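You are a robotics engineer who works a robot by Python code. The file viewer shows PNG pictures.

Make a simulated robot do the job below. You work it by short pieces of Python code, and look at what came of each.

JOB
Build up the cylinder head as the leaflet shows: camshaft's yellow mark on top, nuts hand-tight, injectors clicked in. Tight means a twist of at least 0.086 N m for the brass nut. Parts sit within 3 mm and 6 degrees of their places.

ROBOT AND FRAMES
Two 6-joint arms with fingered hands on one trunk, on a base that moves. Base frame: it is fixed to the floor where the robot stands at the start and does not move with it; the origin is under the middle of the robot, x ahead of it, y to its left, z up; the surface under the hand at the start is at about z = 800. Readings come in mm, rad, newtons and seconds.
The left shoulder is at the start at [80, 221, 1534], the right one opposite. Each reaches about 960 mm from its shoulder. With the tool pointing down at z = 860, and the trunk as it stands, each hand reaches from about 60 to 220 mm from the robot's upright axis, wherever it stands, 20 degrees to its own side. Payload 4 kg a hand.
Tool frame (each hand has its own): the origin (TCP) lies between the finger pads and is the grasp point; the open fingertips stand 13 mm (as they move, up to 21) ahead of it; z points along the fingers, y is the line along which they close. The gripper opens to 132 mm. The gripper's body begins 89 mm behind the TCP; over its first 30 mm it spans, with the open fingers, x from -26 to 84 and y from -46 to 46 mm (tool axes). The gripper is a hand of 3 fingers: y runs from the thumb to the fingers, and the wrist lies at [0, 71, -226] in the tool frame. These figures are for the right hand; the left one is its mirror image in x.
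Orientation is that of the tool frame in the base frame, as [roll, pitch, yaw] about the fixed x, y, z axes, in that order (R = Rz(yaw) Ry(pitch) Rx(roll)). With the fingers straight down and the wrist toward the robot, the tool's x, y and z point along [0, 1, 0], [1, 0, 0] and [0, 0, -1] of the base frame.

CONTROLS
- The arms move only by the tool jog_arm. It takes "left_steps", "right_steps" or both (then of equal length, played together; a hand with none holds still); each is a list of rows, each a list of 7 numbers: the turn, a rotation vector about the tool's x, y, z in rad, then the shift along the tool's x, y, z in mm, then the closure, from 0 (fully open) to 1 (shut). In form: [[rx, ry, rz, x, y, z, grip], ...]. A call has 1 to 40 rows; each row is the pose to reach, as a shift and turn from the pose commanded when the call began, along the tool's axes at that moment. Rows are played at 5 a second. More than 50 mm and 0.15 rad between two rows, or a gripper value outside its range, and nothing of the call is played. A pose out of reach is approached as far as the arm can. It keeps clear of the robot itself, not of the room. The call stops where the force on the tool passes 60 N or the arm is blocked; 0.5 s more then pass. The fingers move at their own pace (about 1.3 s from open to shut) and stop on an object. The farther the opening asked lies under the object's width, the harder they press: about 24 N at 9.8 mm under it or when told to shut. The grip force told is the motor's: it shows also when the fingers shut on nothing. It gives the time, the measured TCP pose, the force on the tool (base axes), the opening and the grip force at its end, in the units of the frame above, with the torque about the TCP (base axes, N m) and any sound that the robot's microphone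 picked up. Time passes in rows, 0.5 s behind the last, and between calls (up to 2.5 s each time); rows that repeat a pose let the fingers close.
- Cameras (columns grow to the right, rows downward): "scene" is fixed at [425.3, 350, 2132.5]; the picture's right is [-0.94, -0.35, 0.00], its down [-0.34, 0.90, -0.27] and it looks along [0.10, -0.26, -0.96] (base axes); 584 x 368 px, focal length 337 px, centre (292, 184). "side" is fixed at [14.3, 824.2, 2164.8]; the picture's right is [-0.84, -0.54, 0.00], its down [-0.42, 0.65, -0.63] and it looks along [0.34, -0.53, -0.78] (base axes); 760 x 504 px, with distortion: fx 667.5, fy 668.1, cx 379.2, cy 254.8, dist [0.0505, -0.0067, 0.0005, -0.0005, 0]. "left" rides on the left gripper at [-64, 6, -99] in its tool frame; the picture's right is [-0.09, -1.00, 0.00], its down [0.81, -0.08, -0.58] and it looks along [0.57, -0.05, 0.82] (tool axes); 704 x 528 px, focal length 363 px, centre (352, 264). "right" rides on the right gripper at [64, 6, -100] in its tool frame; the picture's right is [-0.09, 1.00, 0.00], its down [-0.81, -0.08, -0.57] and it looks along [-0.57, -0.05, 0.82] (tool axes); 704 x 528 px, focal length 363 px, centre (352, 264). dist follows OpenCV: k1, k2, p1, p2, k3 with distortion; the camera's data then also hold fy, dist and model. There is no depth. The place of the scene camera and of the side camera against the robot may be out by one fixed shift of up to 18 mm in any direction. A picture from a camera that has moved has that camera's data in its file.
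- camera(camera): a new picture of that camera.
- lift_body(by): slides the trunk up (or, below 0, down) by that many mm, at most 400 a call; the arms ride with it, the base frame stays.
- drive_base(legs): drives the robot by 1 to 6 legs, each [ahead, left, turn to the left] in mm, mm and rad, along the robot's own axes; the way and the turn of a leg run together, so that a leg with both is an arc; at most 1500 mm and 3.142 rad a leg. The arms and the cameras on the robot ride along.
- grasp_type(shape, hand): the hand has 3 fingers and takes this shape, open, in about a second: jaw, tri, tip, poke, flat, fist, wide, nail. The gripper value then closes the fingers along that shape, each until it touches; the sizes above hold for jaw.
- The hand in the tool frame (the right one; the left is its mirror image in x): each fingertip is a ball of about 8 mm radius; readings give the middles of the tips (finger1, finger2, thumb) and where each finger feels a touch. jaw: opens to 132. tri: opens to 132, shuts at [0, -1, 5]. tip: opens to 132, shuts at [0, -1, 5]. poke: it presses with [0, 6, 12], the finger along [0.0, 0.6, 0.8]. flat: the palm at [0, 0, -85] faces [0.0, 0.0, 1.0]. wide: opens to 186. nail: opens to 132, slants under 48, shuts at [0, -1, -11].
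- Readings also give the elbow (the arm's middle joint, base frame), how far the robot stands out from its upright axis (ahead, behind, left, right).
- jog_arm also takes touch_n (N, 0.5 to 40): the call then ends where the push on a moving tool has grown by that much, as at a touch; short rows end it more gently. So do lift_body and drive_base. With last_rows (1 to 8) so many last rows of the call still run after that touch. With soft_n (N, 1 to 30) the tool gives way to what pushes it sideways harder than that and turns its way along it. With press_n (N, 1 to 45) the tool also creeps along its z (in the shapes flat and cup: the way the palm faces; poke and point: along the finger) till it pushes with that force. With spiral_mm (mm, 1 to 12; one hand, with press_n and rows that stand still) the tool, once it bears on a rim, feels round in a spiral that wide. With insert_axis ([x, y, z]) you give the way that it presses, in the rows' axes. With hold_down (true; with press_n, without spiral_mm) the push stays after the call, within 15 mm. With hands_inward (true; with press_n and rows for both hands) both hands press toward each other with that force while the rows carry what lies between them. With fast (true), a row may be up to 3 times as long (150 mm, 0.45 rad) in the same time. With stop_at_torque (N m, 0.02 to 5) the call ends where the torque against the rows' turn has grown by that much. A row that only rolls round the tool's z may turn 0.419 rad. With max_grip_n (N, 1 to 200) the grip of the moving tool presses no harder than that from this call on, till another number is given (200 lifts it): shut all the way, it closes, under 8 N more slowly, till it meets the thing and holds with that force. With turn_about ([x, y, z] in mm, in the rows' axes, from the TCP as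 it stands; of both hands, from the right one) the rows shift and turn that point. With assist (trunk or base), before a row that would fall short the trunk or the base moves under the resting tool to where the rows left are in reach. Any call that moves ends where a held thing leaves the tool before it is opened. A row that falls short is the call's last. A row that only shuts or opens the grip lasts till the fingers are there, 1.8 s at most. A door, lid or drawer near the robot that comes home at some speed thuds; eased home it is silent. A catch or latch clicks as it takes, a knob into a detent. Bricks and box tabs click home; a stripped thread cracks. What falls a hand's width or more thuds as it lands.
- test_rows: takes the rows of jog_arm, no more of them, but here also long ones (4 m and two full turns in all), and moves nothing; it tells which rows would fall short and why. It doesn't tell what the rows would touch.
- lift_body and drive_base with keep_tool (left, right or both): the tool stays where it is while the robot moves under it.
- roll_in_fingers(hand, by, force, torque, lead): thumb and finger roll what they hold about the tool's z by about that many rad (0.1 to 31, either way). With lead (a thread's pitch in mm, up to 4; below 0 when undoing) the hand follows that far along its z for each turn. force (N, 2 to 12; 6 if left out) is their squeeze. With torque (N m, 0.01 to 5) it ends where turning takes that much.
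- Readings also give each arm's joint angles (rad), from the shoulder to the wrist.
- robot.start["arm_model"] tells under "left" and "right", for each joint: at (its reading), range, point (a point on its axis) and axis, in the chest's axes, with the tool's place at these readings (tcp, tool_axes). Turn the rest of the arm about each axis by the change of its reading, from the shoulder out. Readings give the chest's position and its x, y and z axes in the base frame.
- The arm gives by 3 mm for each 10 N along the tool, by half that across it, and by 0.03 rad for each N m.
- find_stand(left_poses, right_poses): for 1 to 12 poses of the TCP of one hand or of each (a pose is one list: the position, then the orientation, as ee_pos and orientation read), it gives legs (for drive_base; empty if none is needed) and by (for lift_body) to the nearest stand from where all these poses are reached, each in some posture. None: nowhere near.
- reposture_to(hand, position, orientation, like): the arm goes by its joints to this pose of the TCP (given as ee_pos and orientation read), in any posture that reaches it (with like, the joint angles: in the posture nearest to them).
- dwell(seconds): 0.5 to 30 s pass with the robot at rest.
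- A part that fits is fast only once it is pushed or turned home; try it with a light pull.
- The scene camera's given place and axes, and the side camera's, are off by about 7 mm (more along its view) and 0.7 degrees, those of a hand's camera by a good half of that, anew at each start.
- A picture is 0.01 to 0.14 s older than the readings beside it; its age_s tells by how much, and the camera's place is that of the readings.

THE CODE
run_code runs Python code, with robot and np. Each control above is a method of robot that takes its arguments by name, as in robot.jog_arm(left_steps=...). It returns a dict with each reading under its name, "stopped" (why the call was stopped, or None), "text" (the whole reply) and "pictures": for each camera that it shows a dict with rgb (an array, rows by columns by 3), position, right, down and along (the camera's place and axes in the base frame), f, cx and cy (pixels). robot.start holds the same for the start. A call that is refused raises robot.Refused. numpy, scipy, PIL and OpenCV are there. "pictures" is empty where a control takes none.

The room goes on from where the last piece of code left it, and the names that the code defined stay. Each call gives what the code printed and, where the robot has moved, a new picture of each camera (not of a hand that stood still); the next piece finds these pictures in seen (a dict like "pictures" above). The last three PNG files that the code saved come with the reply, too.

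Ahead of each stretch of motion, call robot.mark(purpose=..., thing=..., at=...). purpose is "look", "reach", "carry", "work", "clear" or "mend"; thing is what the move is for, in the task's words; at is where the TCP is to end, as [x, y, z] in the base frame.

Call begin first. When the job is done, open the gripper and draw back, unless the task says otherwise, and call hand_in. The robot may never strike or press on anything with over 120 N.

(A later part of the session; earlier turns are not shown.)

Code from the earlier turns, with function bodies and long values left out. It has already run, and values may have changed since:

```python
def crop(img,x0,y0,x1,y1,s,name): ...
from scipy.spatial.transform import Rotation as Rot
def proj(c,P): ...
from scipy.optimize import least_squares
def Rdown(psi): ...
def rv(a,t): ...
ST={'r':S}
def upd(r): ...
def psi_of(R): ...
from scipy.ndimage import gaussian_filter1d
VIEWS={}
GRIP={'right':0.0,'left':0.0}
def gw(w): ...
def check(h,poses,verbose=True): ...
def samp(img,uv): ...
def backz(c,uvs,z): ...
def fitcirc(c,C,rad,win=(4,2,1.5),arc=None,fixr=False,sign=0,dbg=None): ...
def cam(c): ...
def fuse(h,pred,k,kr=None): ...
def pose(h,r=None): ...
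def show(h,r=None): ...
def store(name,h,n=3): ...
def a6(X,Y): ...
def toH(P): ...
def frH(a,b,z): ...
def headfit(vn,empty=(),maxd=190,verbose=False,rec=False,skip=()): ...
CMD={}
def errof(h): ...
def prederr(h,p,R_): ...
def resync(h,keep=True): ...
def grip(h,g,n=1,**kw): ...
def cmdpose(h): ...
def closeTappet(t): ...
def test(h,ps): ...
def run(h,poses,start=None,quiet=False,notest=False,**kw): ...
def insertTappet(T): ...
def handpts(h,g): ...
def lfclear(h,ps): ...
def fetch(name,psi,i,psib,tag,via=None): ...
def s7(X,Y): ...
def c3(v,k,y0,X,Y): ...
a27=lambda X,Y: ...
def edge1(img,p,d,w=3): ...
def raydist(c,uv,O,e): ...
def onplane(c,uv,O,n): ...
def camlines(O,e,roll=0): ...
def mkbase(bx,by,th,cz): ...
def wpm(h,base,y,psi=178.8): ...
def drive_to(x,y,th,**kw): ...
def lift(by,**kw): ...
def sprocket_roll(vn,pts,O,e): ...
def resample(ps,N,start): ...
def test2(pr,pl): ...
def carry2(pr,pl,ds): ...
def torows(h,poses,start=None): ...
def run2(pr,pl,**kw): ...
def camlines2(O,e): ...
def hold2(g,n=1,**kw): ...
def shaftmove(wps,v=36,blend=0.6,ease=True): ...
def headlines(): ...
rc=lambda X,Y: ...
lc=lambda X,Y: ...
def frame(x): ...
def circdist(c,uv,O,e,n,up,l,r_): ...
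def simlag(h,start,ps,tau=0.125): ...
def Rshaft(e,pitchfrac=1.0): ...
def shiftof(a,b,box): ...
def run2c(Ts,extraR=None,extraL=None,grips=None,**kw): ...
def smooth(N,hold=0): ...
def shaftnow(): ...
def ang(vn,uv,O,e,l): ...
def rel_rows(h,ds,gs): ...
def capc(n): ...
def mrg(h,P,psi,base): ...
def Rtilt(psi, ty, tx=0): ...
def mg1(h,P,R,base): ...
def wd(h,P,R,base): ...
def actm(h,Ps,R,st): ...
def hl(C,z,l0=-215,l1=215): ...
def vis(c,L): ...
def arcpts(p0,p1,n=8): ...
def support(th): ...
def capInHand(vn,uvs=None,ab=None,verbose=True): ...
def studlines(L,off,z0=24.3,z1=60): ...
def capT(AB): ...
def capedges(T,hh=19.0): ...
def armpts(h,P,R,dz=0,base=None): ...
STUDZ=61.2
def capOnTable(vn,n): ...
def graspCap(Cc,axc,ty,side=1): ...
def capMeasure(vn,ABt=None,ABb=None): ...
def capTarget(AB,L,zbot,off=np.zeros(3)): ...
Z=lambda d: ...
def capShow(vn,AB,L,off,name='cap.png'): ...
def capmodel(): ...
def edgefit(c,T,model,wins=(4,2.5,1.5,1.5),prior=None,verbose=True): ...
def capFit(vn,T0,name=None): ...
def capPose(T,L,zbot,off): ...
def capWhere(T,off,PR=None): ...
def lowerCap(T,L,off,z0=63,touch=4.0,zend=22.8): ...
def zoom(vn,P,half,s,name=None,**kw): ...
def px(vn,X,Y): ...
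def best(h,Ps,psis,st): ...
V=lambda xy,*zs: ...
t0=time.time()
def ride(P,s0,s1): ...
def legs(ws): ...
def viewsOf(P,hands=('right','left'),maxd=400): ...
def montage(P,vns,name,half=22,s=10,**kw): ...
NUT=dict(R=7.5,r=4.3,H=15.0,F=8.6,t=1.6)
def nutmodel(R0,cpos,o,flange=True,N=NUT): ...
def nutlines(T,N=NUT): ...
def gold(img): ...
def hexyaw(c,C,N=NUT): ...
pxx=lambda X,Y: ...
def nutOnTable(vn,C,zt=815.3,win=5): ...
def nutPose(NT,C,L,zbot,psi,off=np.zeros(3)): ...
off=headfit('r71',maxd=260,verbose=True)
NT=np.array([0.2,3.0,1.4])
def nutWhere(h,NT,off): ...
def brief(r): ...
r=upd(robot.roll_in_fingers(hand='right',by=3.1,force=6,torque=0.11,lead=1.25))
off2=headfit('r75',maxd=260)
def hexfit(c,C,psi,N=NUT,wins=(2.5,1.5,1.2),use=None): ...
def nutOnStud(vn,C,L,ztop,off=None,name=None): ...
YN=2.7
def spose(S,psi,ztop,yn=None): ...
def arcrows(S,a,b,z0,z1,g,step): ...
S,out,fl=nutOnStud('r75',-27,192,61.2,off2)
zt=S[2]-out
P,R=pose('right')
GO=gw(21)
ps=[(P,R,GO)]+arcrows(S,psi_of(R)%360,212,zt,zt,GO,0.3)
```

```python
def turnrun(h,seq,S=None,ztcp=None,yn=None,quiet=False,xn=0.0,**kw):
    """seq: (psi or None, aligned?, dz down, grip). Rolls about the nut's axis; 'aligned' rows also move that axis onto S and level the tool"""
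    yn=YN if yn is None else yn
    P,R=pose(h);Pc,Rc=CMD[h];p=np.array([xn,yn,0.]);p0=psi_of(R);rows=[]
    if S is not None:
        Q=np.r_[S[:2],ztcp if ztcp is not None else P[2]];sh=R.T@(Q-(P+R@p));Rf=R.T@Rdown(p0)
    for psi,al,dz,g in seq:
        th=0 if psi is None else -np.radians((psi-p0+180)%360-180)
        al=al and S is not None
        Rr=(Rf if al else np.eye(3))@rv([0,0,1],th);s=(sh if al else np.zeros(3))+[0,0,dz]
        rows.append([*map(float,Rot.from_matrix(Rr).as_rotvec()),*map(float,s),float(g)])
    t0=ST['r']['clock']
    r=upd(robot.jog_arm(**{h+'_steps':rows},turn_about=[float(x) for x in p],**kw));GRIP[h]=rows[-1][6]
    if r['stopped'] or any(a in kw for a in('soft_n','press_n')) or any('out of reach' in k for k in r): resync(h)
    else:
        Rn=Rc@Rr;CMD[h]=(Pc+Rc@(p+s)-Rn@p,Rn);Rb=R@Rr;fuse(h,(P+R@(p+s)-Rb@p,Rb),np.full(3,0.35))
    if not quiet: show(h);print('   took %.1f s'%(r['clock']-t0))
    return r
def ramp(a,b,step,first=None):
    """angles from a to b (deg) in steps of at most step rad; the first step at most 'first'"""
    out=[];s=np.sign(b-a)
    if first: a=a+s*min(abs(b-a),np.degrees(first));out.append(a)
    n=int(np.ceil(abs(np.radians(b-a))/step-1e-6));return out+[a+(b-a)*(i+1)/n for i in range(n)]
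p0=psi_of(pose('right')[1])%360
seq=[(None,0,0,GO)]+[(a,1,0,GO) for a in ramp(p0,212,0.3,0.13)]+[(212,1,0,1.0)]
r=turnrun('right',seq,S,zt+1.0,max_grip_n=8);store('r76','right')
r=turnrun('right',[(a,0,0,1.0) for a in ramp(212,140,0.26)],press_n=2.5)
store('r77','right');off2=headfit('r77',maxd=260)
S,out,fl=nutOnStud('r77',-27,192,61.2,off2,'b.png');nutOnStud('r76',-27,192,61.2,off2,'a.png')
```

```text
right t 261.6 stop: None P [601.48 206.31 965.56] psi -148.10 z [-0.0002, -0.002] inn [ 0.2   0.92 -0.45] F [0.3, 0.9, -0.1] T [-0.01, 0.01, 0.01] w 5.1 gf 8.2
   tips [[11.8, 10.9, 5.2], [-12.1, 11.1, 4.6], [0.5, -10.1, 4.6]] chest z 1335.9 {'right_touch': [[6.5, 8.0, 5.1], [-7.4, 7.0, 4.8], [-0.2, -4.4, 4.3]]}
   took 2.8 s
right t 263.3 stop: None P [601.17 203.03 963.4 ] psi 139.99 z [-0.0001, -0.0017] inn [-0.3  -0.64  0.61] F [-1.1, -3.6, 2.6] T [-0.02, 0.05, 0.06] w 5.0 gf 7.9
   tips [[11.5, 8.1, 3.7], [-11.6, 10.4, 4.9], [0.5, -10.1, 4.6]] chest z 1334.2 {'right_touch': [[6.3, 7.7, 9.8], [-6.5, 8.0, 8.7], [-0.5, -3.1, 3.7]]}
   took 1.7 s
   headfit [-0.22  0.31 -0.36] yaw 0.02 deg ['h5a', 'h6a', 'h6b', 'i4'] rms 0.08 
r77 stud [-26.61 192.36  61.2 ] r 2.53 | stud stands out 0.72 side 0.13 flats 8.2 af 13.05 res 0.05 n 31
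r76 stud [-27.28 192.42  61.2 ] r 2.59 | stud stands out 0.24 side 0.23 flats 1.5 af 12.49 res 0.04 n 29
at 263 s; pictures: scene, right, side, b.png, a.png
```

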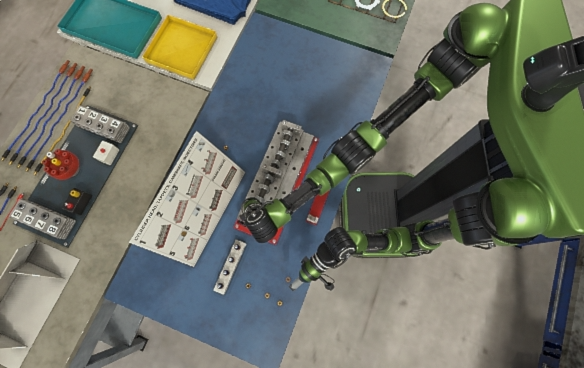

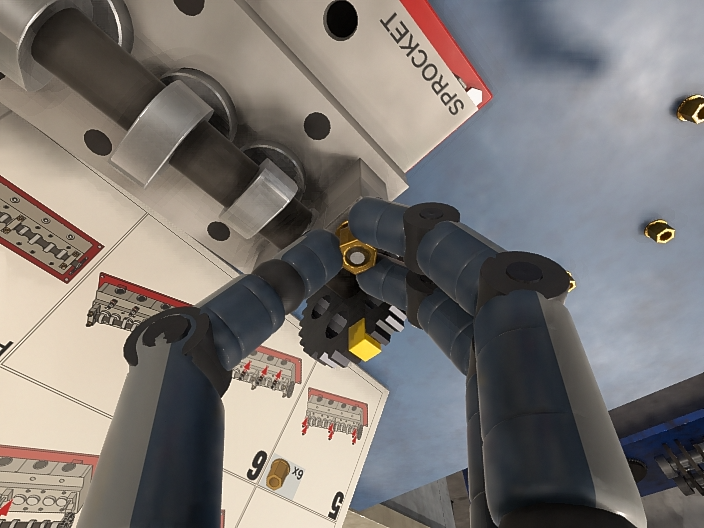

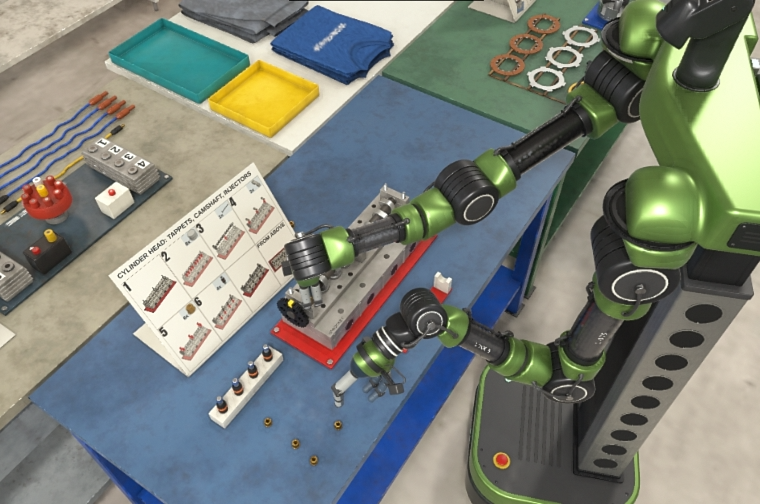

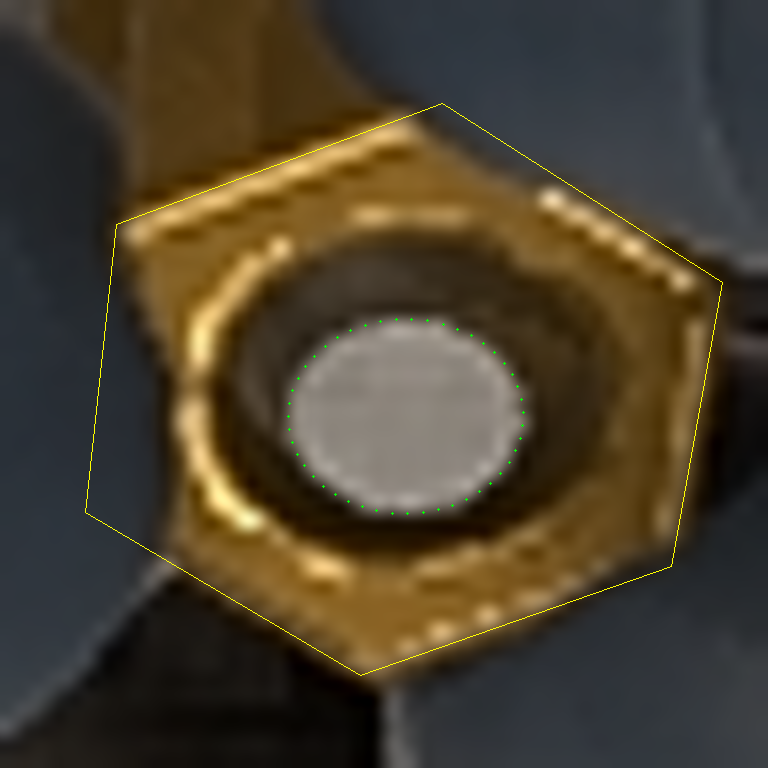

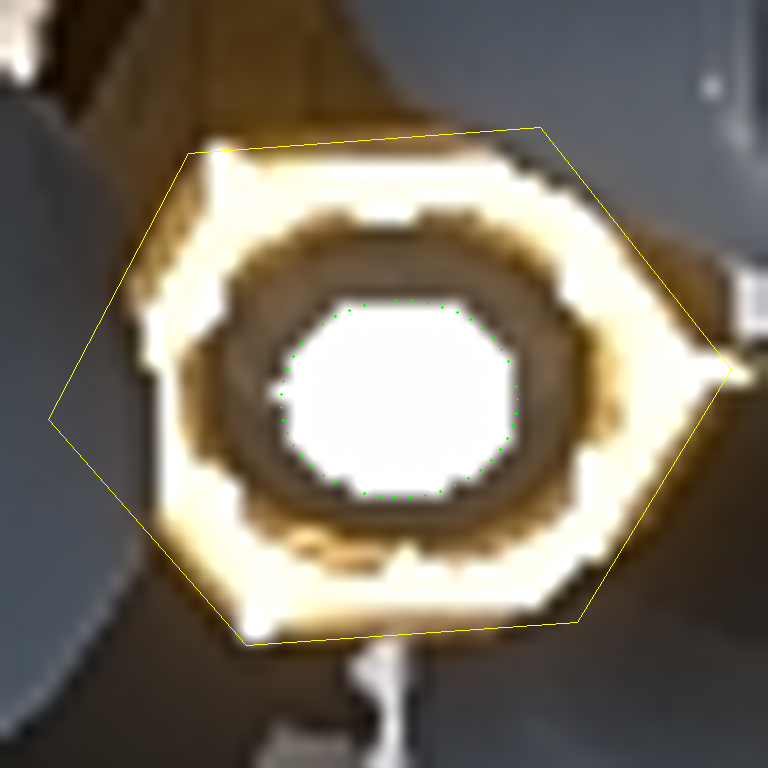

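```python
def strokes(h,n,hi,lo,S,ztcp,adv=0.22,back=0.41,fwd=0.32,**kw):
    p0=psi_of(pose(h)[1]);p0=lo+((p0-lo+180)%360-180);seq=[]
    for i in range(n):
        al=1 if i else 0
        seq+=[(None if i==0 else lo,al,0,GO)]
        seq+=[(a,1,0,GO) for a in (ramp(p0,hi,back,0.13) if i==0 else ramp(lo,hi,back))]
        seq+=[(hi,1,0,1.0)]+[(a,1,0,1.0) for a in ramp(hi,lo,fwd)]
    assert len(seq)<=40,len(seq)
    return turnrun(h,seq,S,ztcp-adv*(n-1)/2,**kw)
def nutState(vn,h,C,L,guess,name=None):
    store(vn,h);o=headfit(vn,maxd=260) if h=='right' else None
    return nutOnStud(vn,C,L,STUDZ-guess,o,name)
r=strokes('right',4,211,141,S,S[2]-out+1.0,max_grip_n=8,stop_at_torque=0.13);brief(r)
S,out,fl=nutState('r78','right',-27,192,1.5,'b.png')
```

```text
right t 279.6 stop: None P [601.94 203.38 963.76] psi 141.01 z [0.0012, -0.0005] inn [ 1.59 -0.15 -0.45] F [-1.8, -0.6, 0.0] T [-0.01, -0.04, 0.07] w 3.4 gf 5.9
   tips [[12.4, 9.8, 4.8], [-11.7, 6.9, 4.4], [0.4, -10.3, 2.8]] chest z 1334.3 {'right_touch': [[6.6, 8.0, 7.5], [-6.1, 5.0, 10.2], [0.2, -2.7, 3.3]]}
   took 16.3 s
['clock: 279.6', "right joints allow a turn about the tool's z of: [0.175, -1.396]"]
   headfit [-0.52  0.22  0.52] yaw -0.02 deg ['h5a', 'h6a', 'h6b', 'i4'] rms 0.06 
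r78 stud [-26.43 192.32  61.2 ] r 2.51 | stud stands out 1.55 side 0.18 flats 18.4 af 13.01 res 0.06 n 34
at 280 s; pictures: scene, side, b.png
```

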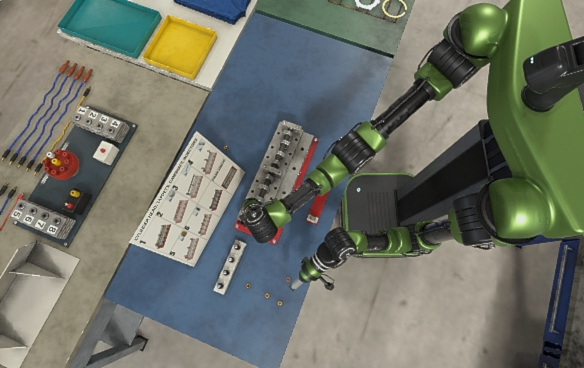

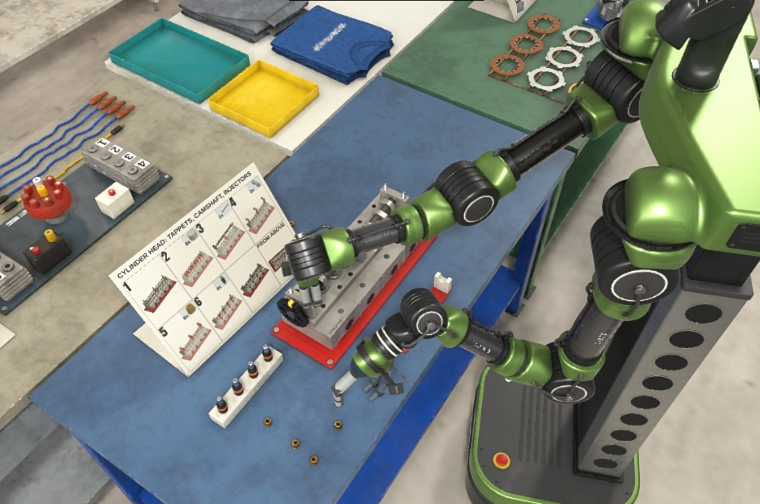

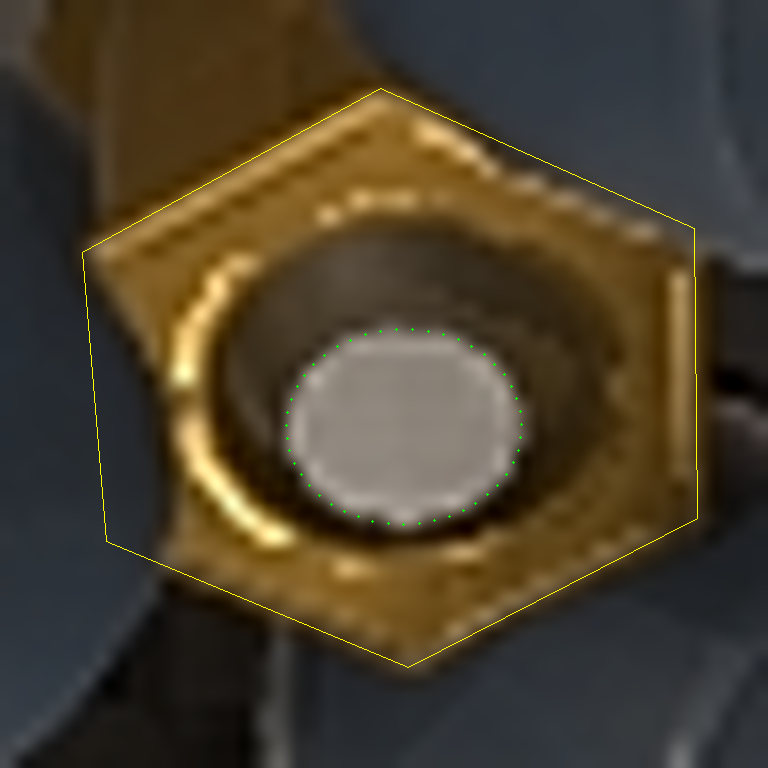

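```python
for k in range(2):
    r=strokes('right',4,214,139,S,S[2]-out+1.2,max_grip_n=10,stop_at_torque=0.13)
    S,out,fl=nutState('r79_%d'%k,'right',-27,192,out+0.9,'b.png')
    if r['stopped'] or out>2.9: break
```

```text
Traceback (most recent call last):
  File "code141", line 2, in <module>
    r=strokes('right',4,214,139,S,S[2]-out+1.2,max_grip_n=10,stop_at_torque=0.13)
  File "code140", line 8, in strokes
    assert len(seq)<=40,len(seq)
           ^^^^^^^^^^^^
AssertionError: 44
at 280 s; pictures: none, as the robot has not moved
```

```python
for k in range(2):
    r=strokes('right',4,214,139,S,S[2]-out+1.2,fwd=0.33,max_grip_n=10,stop_at_torque=0.13)
    S,out,fl=nutState('r79_%d'%k,'right',-27,192,out+0.9,'b.png')
    if r['stopped'] or out>2.9: break
```

```text
right t 296.1 stop: None P [601.07 203.05 963.73] psi 139.02 z [-0.001, -0.0001] inn [-0.38 -0.52 -1.24] F [-2.4, -4.7, 0.5] T [0.02, 0.06, 0.05] w 6.7 gf 9.7
   tips [[11.6, 9.3, 4.1], [-12.1, 9.6, 4.7], [0.4, -10.3, 2.8]] chest z 1334.3 {'right_touch': [[6.9, 7.1, 11.2], [-6.6, 8.1, 11.0], [-1.5, -3.1, 3.0]]}
   took 16.5 s
   headfit [0.04 0.31 0.94] yaw -0.02 deg ['h5a', 'h6a', 'h6b', 'i4'] rms 0.07 
r79_0 stud [-26.8  192.22  61.2 ] r 2.47 | stud stands out 2.34 side 0.15 flats 14.2 af 13.04 res 0.05 n 29
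right t 313.0 stop: None P [601.44 202.9  963.61] psi 139.02 z [-0.0, 0.0005] inn [ 0.15 -0.93 -0.53] F [0.1, -2.5, 0.3] T [0.01, 0.01, 0.01] w 2.5 gf 10.3
   tips [[12.0, 9.4, 5.0], [-12.8, 6.8, 4.8], [-0.3, -8.8, 3.9]] chest z 1334.3 {'right_touch': [[7.1, 5.8, 5.1], [-5.9, 4.3, 5.1], [-0.8, -2.8, 3.9]]}
   took 16.9 s
   headfit [-0.61 -0.16  0.52] yaw -0.07 deg ['h5a', 'h6a', 'h6b', 'i4'] rms 0.07 
r79_1 stud [-26.6  192.27  61.2 ] r 2.49 | stud stands out 3.23 side 0.18 flats 18.3 af 12.98 res 0.05 n 21
at 313 s; pictures: scene, side, b.png
```

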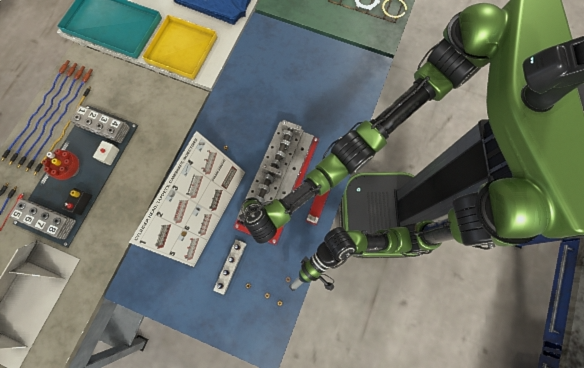

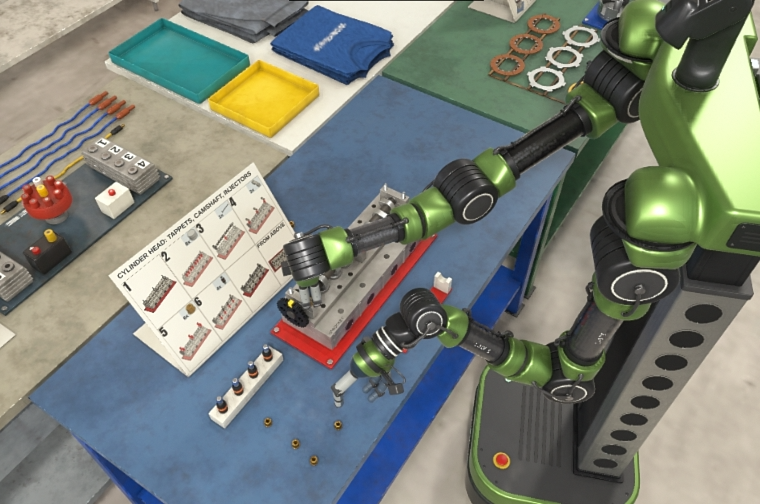

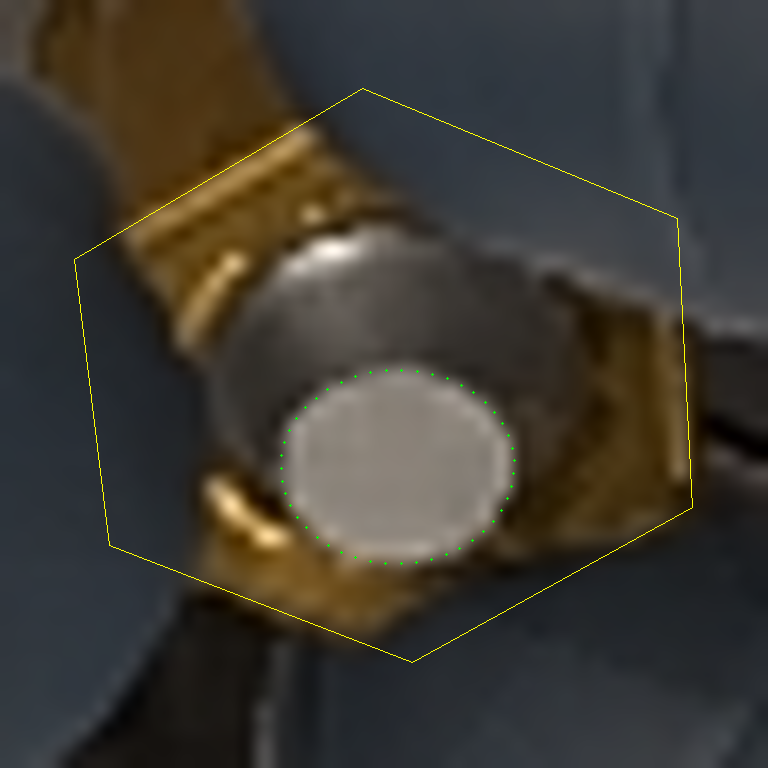

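```python
def tighten(h,hi,lo,S,ztcp,grip_n=16,tq=0.12,step=0.17):
    p0=psi_of(pose(h)[1]);p0=lo+((p0-lo+180)%360-180)
    seq=[(None,0,0,GO)]+[(a,1,0,GO) for a in ramp(p0,hi,0.41,0.13)]+[(hi,1,0,1.0)]
    turnrun(h,seq,S,ztcp,max_grip_n=grip_n,quiet=True);r0=ST['r']
    r=turnrun(h,[(a,0,0,1.0) for a in ramp(hi,lo,step)],stop_at_torque=tq,quiet=True)
    print(h,'t',r['clock'],'| start F',r0[h+'_ft_force'],'Tz',r0[h+'_ft_torque'][2],'| end psi %.1f'%(psi_of(pose(h)[1])%360),'F',r[h+'_ft_force'],'T',r[h+'_ft_torque'],'gf',r[h+'_grip_force'],'w',r[h+'_grip_width'],'stop:',r['stopped'],[v for k,v in r.items() if 'sound' in k or 'hear' in k])
    return r
S0=S-[0,0.4,0]
for k in range(5):
    r=tighten('right',212,146,S0,S[2]-out+0.9-0.2*k)
    if r['stopped'] or r['right_ft_torque'][2]>0.1: break
brief(r);show('right')
S,out,fl=nutState('r80','right',-27,192,3.9,'b.png')
```

```text
right t 319.6 | start F [0.3, 2.7, -0.2] Tz -0.03 | end psi 146.0 F [1.9, 2.0, 0.5] T [0.04, 0.03, -0.01] gf 14.1 w 5.0 stop: None []
right t 325.2 | start F [-0.5, 0.2, 0.5] Tz -0.01 | end psi 146.1 F [-0.3, 1.7, 0.0] T [0.07, 0.06, 0.02] gf 10.8 w 2.8 stop: None []
right t 330.8 | start F [-0.4, -0.2, 0.2] Tz -0.01 | end psi 146.0 F [1.0, 3.4, -0.8] T [0.07, 0.09, -0.02] gf 16.1 w 3.3 stop: None []
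right t 336.3 | start F [2.2, 2.4, 1.5] Tz -0.02 | end psi 146.0 F [0.5, -2.0, 0.4] T [0.05, 0.03, 0.03] gf 16.0 w 2.3 stop: None []
right t 341.9 | start F [0.5, 0.5, -0.5] Tz -0.02 | end psi 146.0 F [0.1, 1.5, -0.7] T [0.01, 0.02, 0.03] gf 11.3 w 4.8 stop: None []
['clock: 341.9', "right joints allow a turn about the tool's z of: [0.175, -1.396]"]
right t 341.9 stop: None P [600.83 202.36 961.54] psi 145.96 z [0.0028, -0.0004] inn [-1.01 -0.58 -0.31] F [0.1, 1.5, -0.7] T [0.01, 0.02, 0.03] w 4.8 gf 11.3
   tips [[11.8, 5.9, 3.6], [-11.6, 9.2, 3.6], [-0.1, -9.8, 3.2]] chest z 1335.2 {'right_touch': [[7.8, 2.3, 4.0], [-7.0, 5.5, 4.5], [-0.1, -2.6, 3.0]]}
   headfit [-0.53 -0.18 -0.3 ] yaw -0.01 deg ['h5a', 'h6a', 'h6b', 'i4'] rms 0.06 
r80 stud [-26.46 192.41  61.2 ] r 2.50 | stud stands out 4.32 side 0.23 flats 28.8 af 12.87 res 0.03 n 18
at 342 s; pictures: scene, right, side, b.png
```

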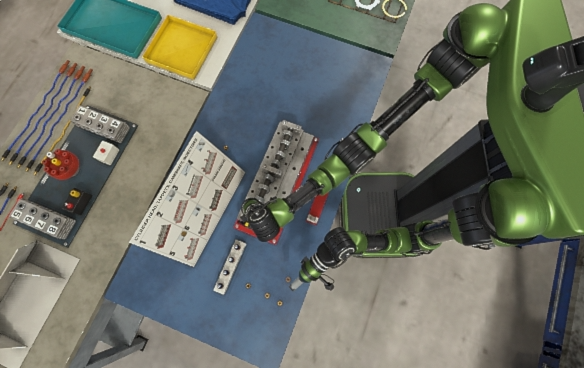

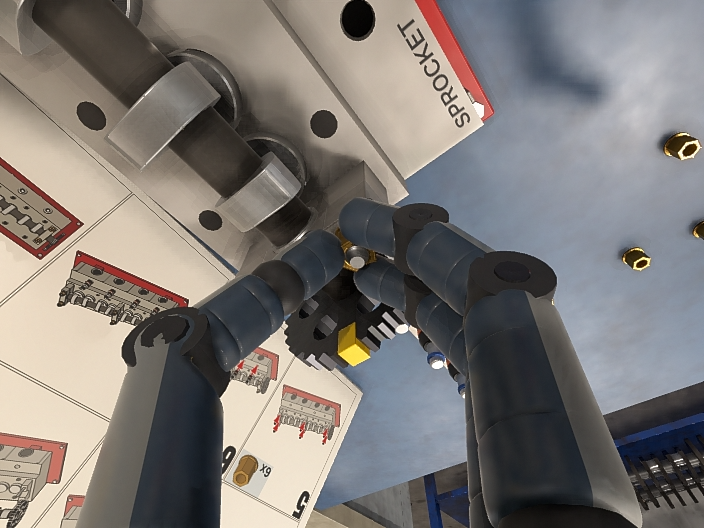

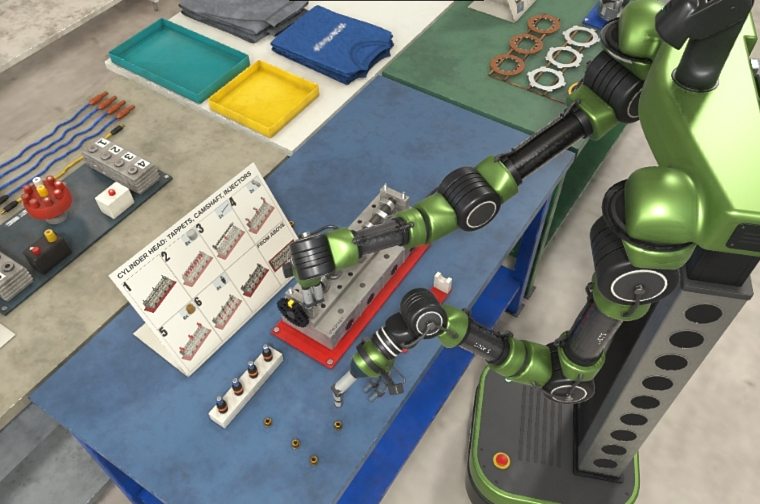

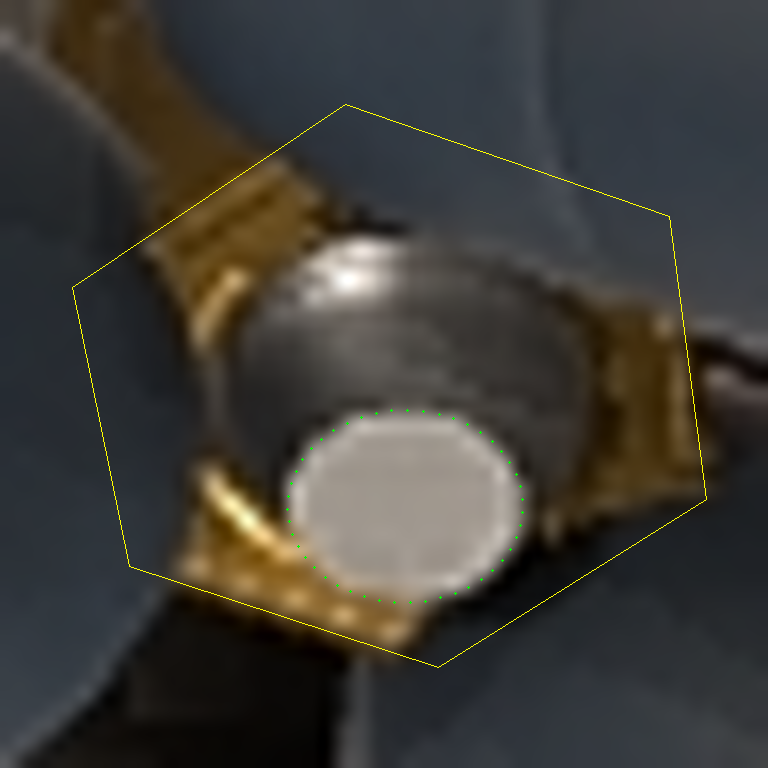

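```python
S0=S-[0,0.3,0]
for k in range(4):
    r=tighten('right',212,146,S0,S[2]-4.2,grip_n=14)
    if r['stopped'] or r['right_ft_torque'][2]>0.09: break
brief(r);show('right')
S,out,fl=nutState('r81','right',-27,192,4.8,'b.png')
```

```text
right t 347.8 | start F [-0.4, 0.9, 0.3] Tz 0.02 | end psi 146.1 F [-1.5, -0.6, -0.1] T [0.0, 0.05, 0.05] gf 10.0 w 3.7 stop: None []
right t 354.4 | start F [-3.2, -0.7, 0.9] Tz 0.02 | end psi 146.0 F [-4.2, -1.2, 0.9] T [0.02, 0.08, 0.08] gf 14.1 w 1.7 stop: None []
right t 360.3 | start F [0.2, -1.1, -0.4] Tz 0.02 | end psi 146.1 F [-2.6, -5.6, 0.2] T [-0.02, 0.12, 0.04] gf 14.0 w 3.6 stop: None []
right t 367.2 | start F [-0.9, 0.9, 1.3] Tz -0.04 | end psi 146.0 F [-1.0, 0.1, 0.1] T [0.04, 0.05, 0.02] gf 9.9 w 4.1 stop: None []
['clock: 367.2', "right joints allow a turn about the tool's z of: [0.175, -1.396]"]
right t 367.2 stop: None P [601.08 203.65 959.96] psi 146.04 z [-0.0012, 0.0011] inn [ 0.05  0.49 -0.15] F [-1.0, 0.1, 0.1] T [0.04, 0.05, 0.02] w 4.1 gf 9.9
   tips [[12.6, 11.5, 5.1], [-11.4, 6.8, 5.5], [0.1, -10.1, 3.4]] chest z 1335.0 {'right_touch': [[7.5, 9.1, 11.1], [-6.7, 5.1, 11.1], [0.2, -3.1, 2.7]]}
   headfit [-1.07 -0.25  0.31] yaw -0.07 deg ['h5a', 'h6a', 'h6b', 'i4'] rms 0.10 
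r81 stud [-26.92 192.23  61.2 ] r 2.51 | stud stands out 5.13 side 0.26 flats 23.9 af 12.87 res 0.06 n 29
at 367 s; pictures: scene, side, b.png
```

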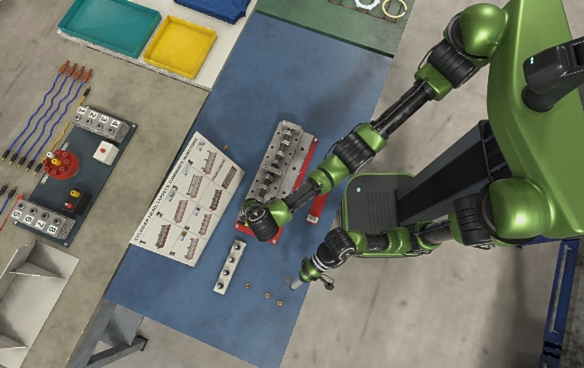

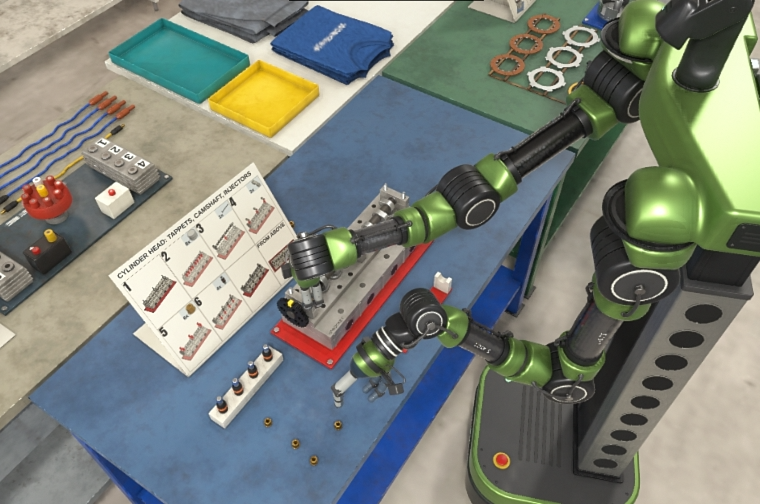

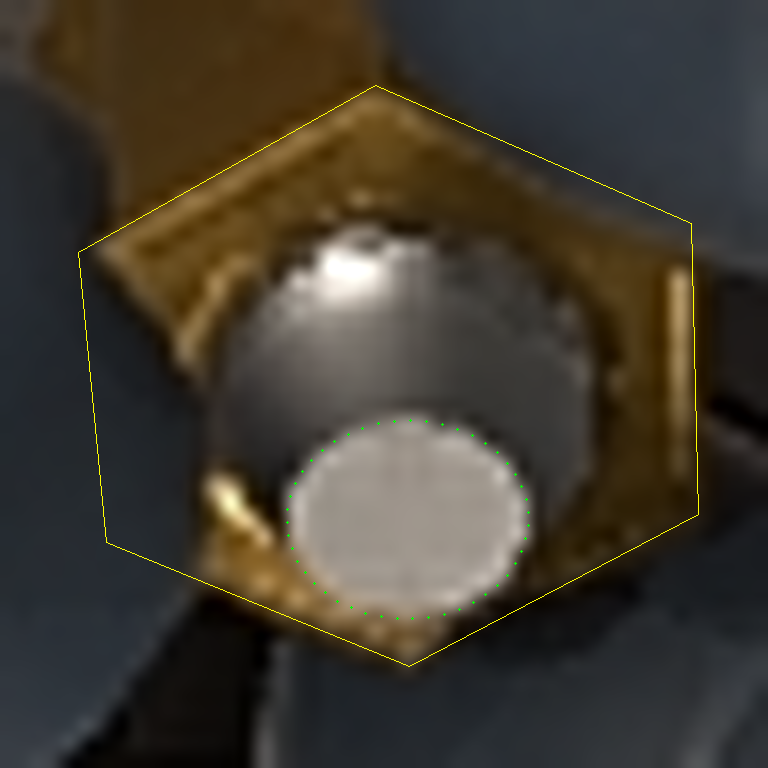

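```python
c=cam('r68');top=np.array([460.82,-270.6,815.3])
def profile(c,top,r_,name):
    v=c['position']-top;v[2]=0;v/=np.linalg.norm(v);ds=np.arange(-2,18,0.5)
    print(name,' '.join('%.1f:%d/%d'%(d,*samp(c['rgb'],proj(c,top+r_*v-[0,0,d]))[0][[0,2]]) for d in ds))
profile(c,top,7.5,'corner');profile(c,top,8.6,'flange')
L_=[]
t=np.linspace(0,2*np.pi,60)
for H_ in(12,14): L_.append(top+np.c_[8.6*np.cos(t),8.6*np.sin(t),0*t-H_])
a=np.radians(2+30+np.arange(0,361,60))
for H_ in(0,10.5): L_.append(top+np.c_[7.5*np.cos(a),7.5*np.sin(a),0*a-H_])
zoom('r68',top-[0,0,5],24,20,'a.png',lines=L_);zoom('r68',top-[0,0,5],24,20,'b.png');None
```

```text
corner -2.0:183/57 -1.5:166/58 -1.0:109/23 -0.5:73/6 0.0:51/1 0.5:52/10 1.0:52/16 1.5:51/16 2.0:50/16 2.5:49/16 3.0:49/16 3.5:49/16 4.0:49/15 4.5:48/14 5.0:47/13 5.5:46/12 6.0:45/12 6.5:46/14 7.0:44/13 7.5:41/12 8.0:39/12 8.5:38/12 9.0:40/14 9.5:41/16 10.0:42/15 10.5:39/10 11.0:31/2 11.5:42/0 12.0:62/0 12.5:138/61 13.0:225/135 13.5:163/87 14.0:101/40 14.5:72/37 15.0:48/37 15.5:46/49 16.0:44/59 16.5:43/62 17.0:43/65 17.5:43/65
flange -2.0:51/3 -1.5:52/12 -1.0:52/16 -0.5:50/16 0.0:50/16 0.5:49/16 1.0:49/16 1.5:49/16 2.0:48/15 2.5:48/14 3.0:47/13 3.5:45/12 4.0:45/13 4.5:46/14 5.0:43/13 5.5:40/12 6.0:38/12 6.5:39/13 7.0:41/15 7.5:42/15 8.0:42/14 8.5:34/6 9.0:34/0 9.5:54/0 10.0:105/33 10.5:194/108 11.0:186/105 11.5:119/53 12.0:81/38 12.5:51/35 13.0:46/46 13.5:44/59 14.0:44/62 14.5:43/65 15.0:43/65 15.5:43/65 16.0:44/66 16.5:45/67 17.0:46/68 17.5:47/69
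at 367 s; pictures: a.png, b.png
```

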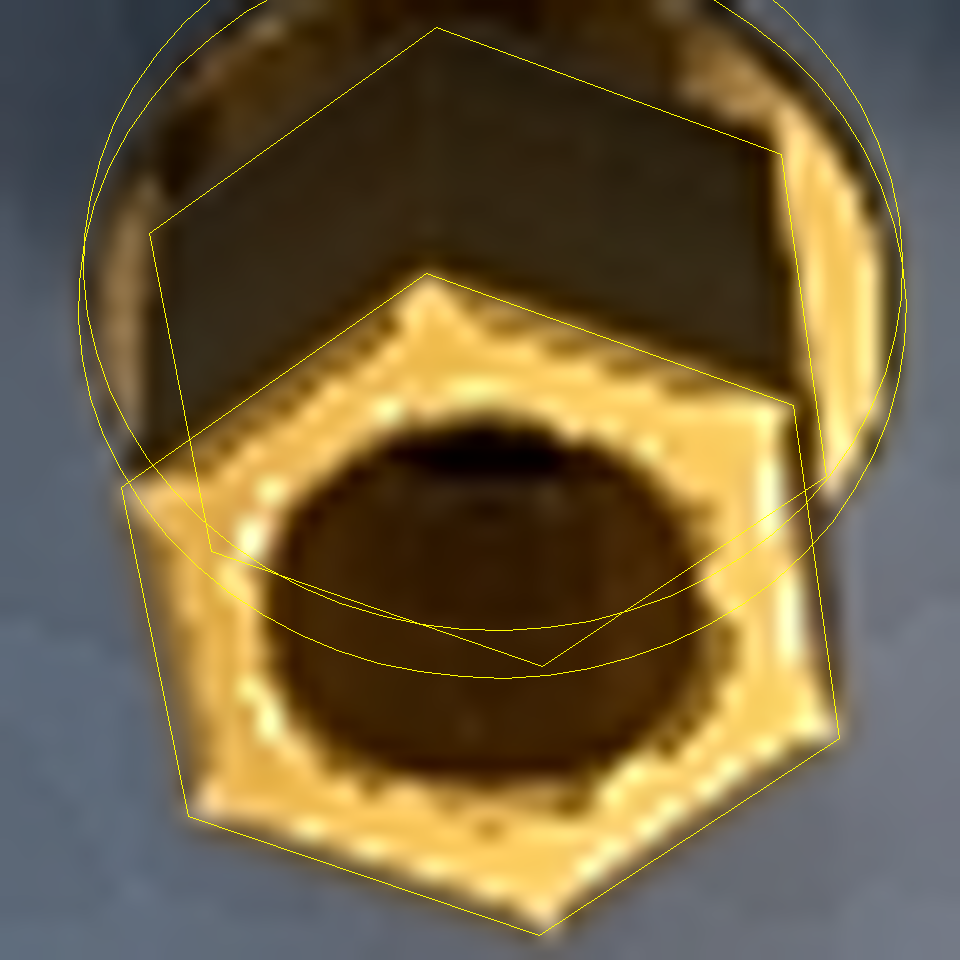

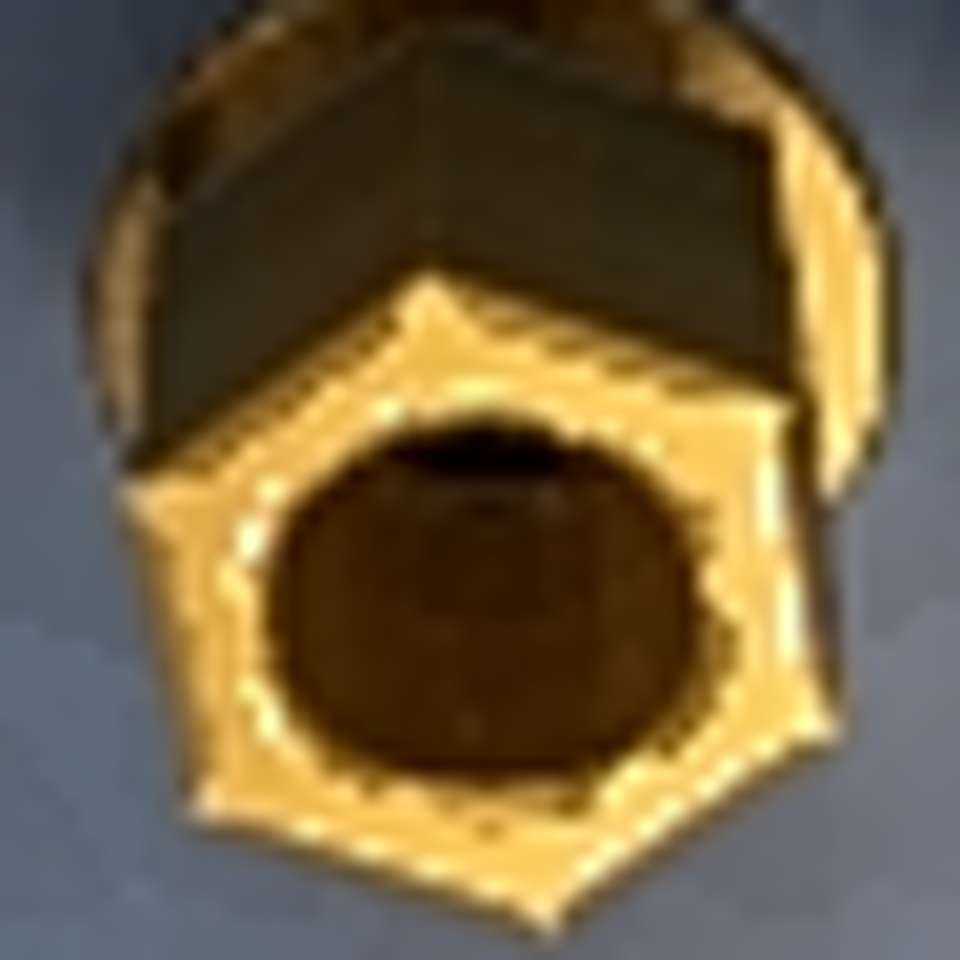

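```python
S0=S-[0,0.3,0]
for k in range(3):
    r=tighten('right',212,146,S0,S[2]-4.3,grip_n=14)
    if r['stopped'] or r['right_ft_torque'][2]>0.09: break
brief(r);show('right')
S,out,fl=nutState('r82','right',-27,192,5.4,'b.png')
```

```text
right t 372.9 | start F [0.6, 1.6, 0.2] Tz -0.01 | end psi 146.1 F [-1.2, -0.9, 1.1] T [0.05, 0.04, 0.03] gf 10.7 w 2.3 stop: None []
right t 379.1 | start F [-0.2, 1.6, 0.5] Tz -0.02 | end psi 146.3 F [1.9, -0.5, -0.6] T [0.08, 0.02, 0.1] gf 14.1 w 2.5 stop: stopped in row 7 (right hand): the torque grew by the amount asked; the commanded pose is now the measured one []
['clock: 379.1', "right joints allow a turn about the tool's z of: [0.175, -1.396]", 'stopped in row 7 (right hand): the torque grew by the amount asked; the commanded pose is now the measured one']
right t 379.1 stop: stopped in row 7 (right hand): the torque grew by the amount asked; the commanded pose is now the measured one P [600.58 202.88 960.64] psi 146.28 z [-0.0011, 0.0031] inn [ 0.2   0.71 -1.16] F [1.9, -0.5, -0.6] T [0.08, 0.02, 0.1] w 2.5 gf 14.1
   tips [[11.7, 5.7, 4.4], [-12.0, 8.3, 6.4], [0.0, -10.4, 3.5]] chest z 1335.1 {'right_touch': [[6.4, 4.8, 3.7], [-7.6, 6.1, 10.2], [1.7, -3.7, 3.3]], 'stopped in row 7 (right hand)': 'the torque grew by the amount asked; the commanded pose is now the measured one'}
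   headfit [-1.01 -0.57  0.21] yaw 0.02 deg ['h5a', 'h6a', 'h6b', 'i4'] rms 0.03 
r82 stud [-26.43 192.33  61.2 ] r 2.54 | stud stands out 4.96 side 0.22 flats 44.2 af 12.36 res 0.04 n 17
at 379 s; pictures: scene, side, b.png
```

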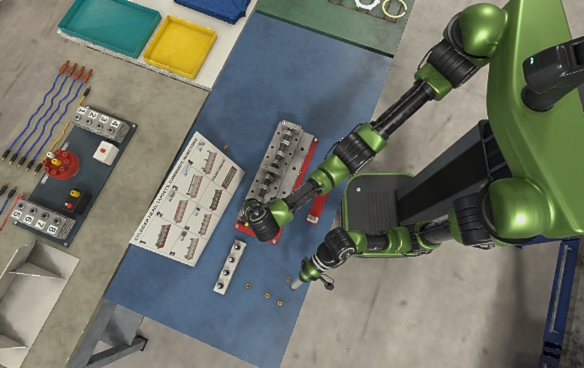

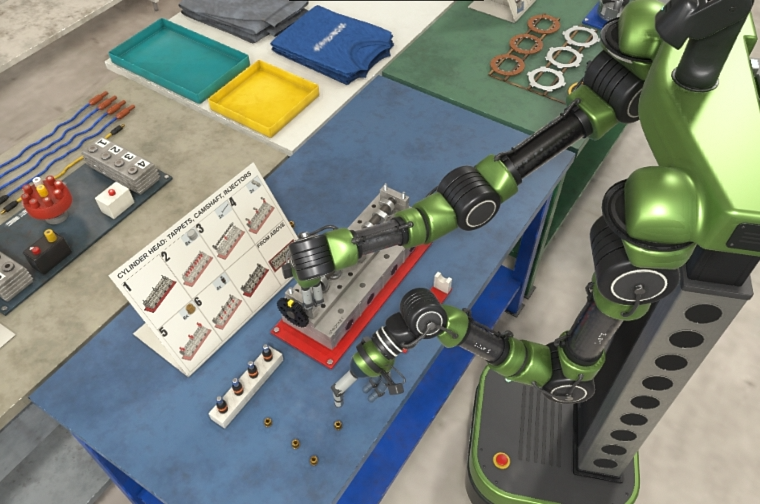

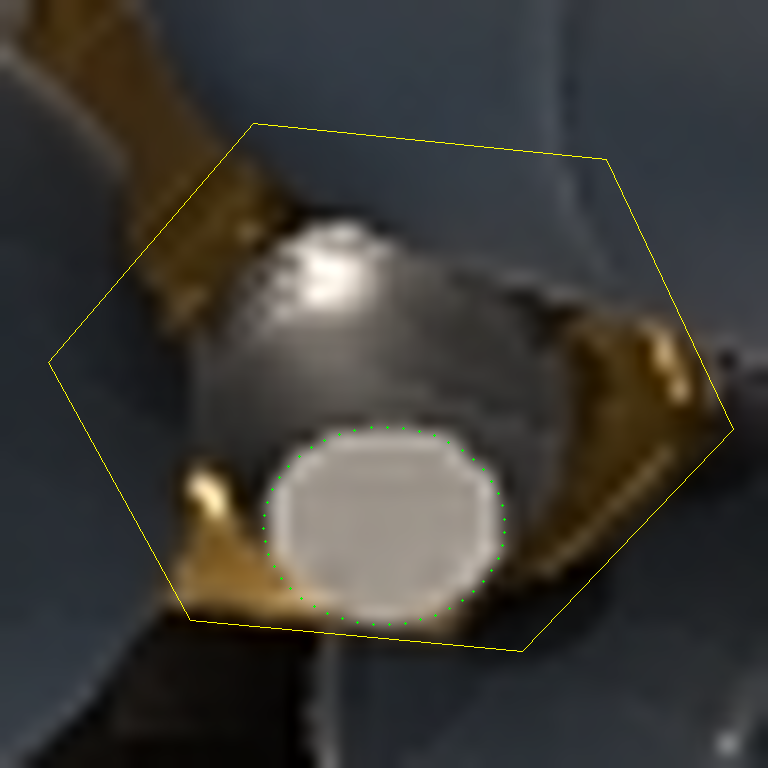

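```python
r=turnrun('right',[(a,0,0,1.0) for a in(143.5,140.5,137.5,135)],max_grip_n=18,stop_at_torque=0.05);brief(r)
S,out,fl=nutState('r83','right',-27,192,5.4,'b.png')
```

```text
right t 380.6 stop: stopped in row 4 (right hand): the torque grew by the amount asked; the commanded pose is now the measured one P [600.94 202.92 959.87] psi 135.70 z [-0.0035, 0.0011] inn [0.08 1.27 0.08] F [0.2, -2.0, 1.4] T [0.06, 0.03, 0.14] w 3.1 gf 18.4
   tips [[11.7, 5.7, 4.4], [-11.6, 8.9, 5.0], [0.0, -10.4, 3.5]] chest z 1334.6 {'right_touch': [[6.7, 5.5, 4.9], [-6.3, 6.2, 9.0], [2.3, -3.3, 3.0]], 'stopped in row 4 (right hand)': 'the torque grew by the amount asked; the commanded pose is now the measured one'}
   took 1.5 s
['clock: 380.6', "right joints allow a turn about the tool's z of: [0.0, -1.571]", 'stopped in row 4 (right hand): the torque grew by the amount asked; the commanded pose is now the measured one']
   headfit [-0.54 -0.17 -0.1 ] yaw -0.01 deg ['h5a', 'h5b', 'h6a', 'h6b', 'i4'] rms 0.09 
r83 stud [-26.59 192.24  61.2 ] r 2.54 | stud stands out 5.55 side 0.09 flats 38.8 af 12.91 res 0.04 n 17
at 381 s; pictures: scene, right, side, b.png
```

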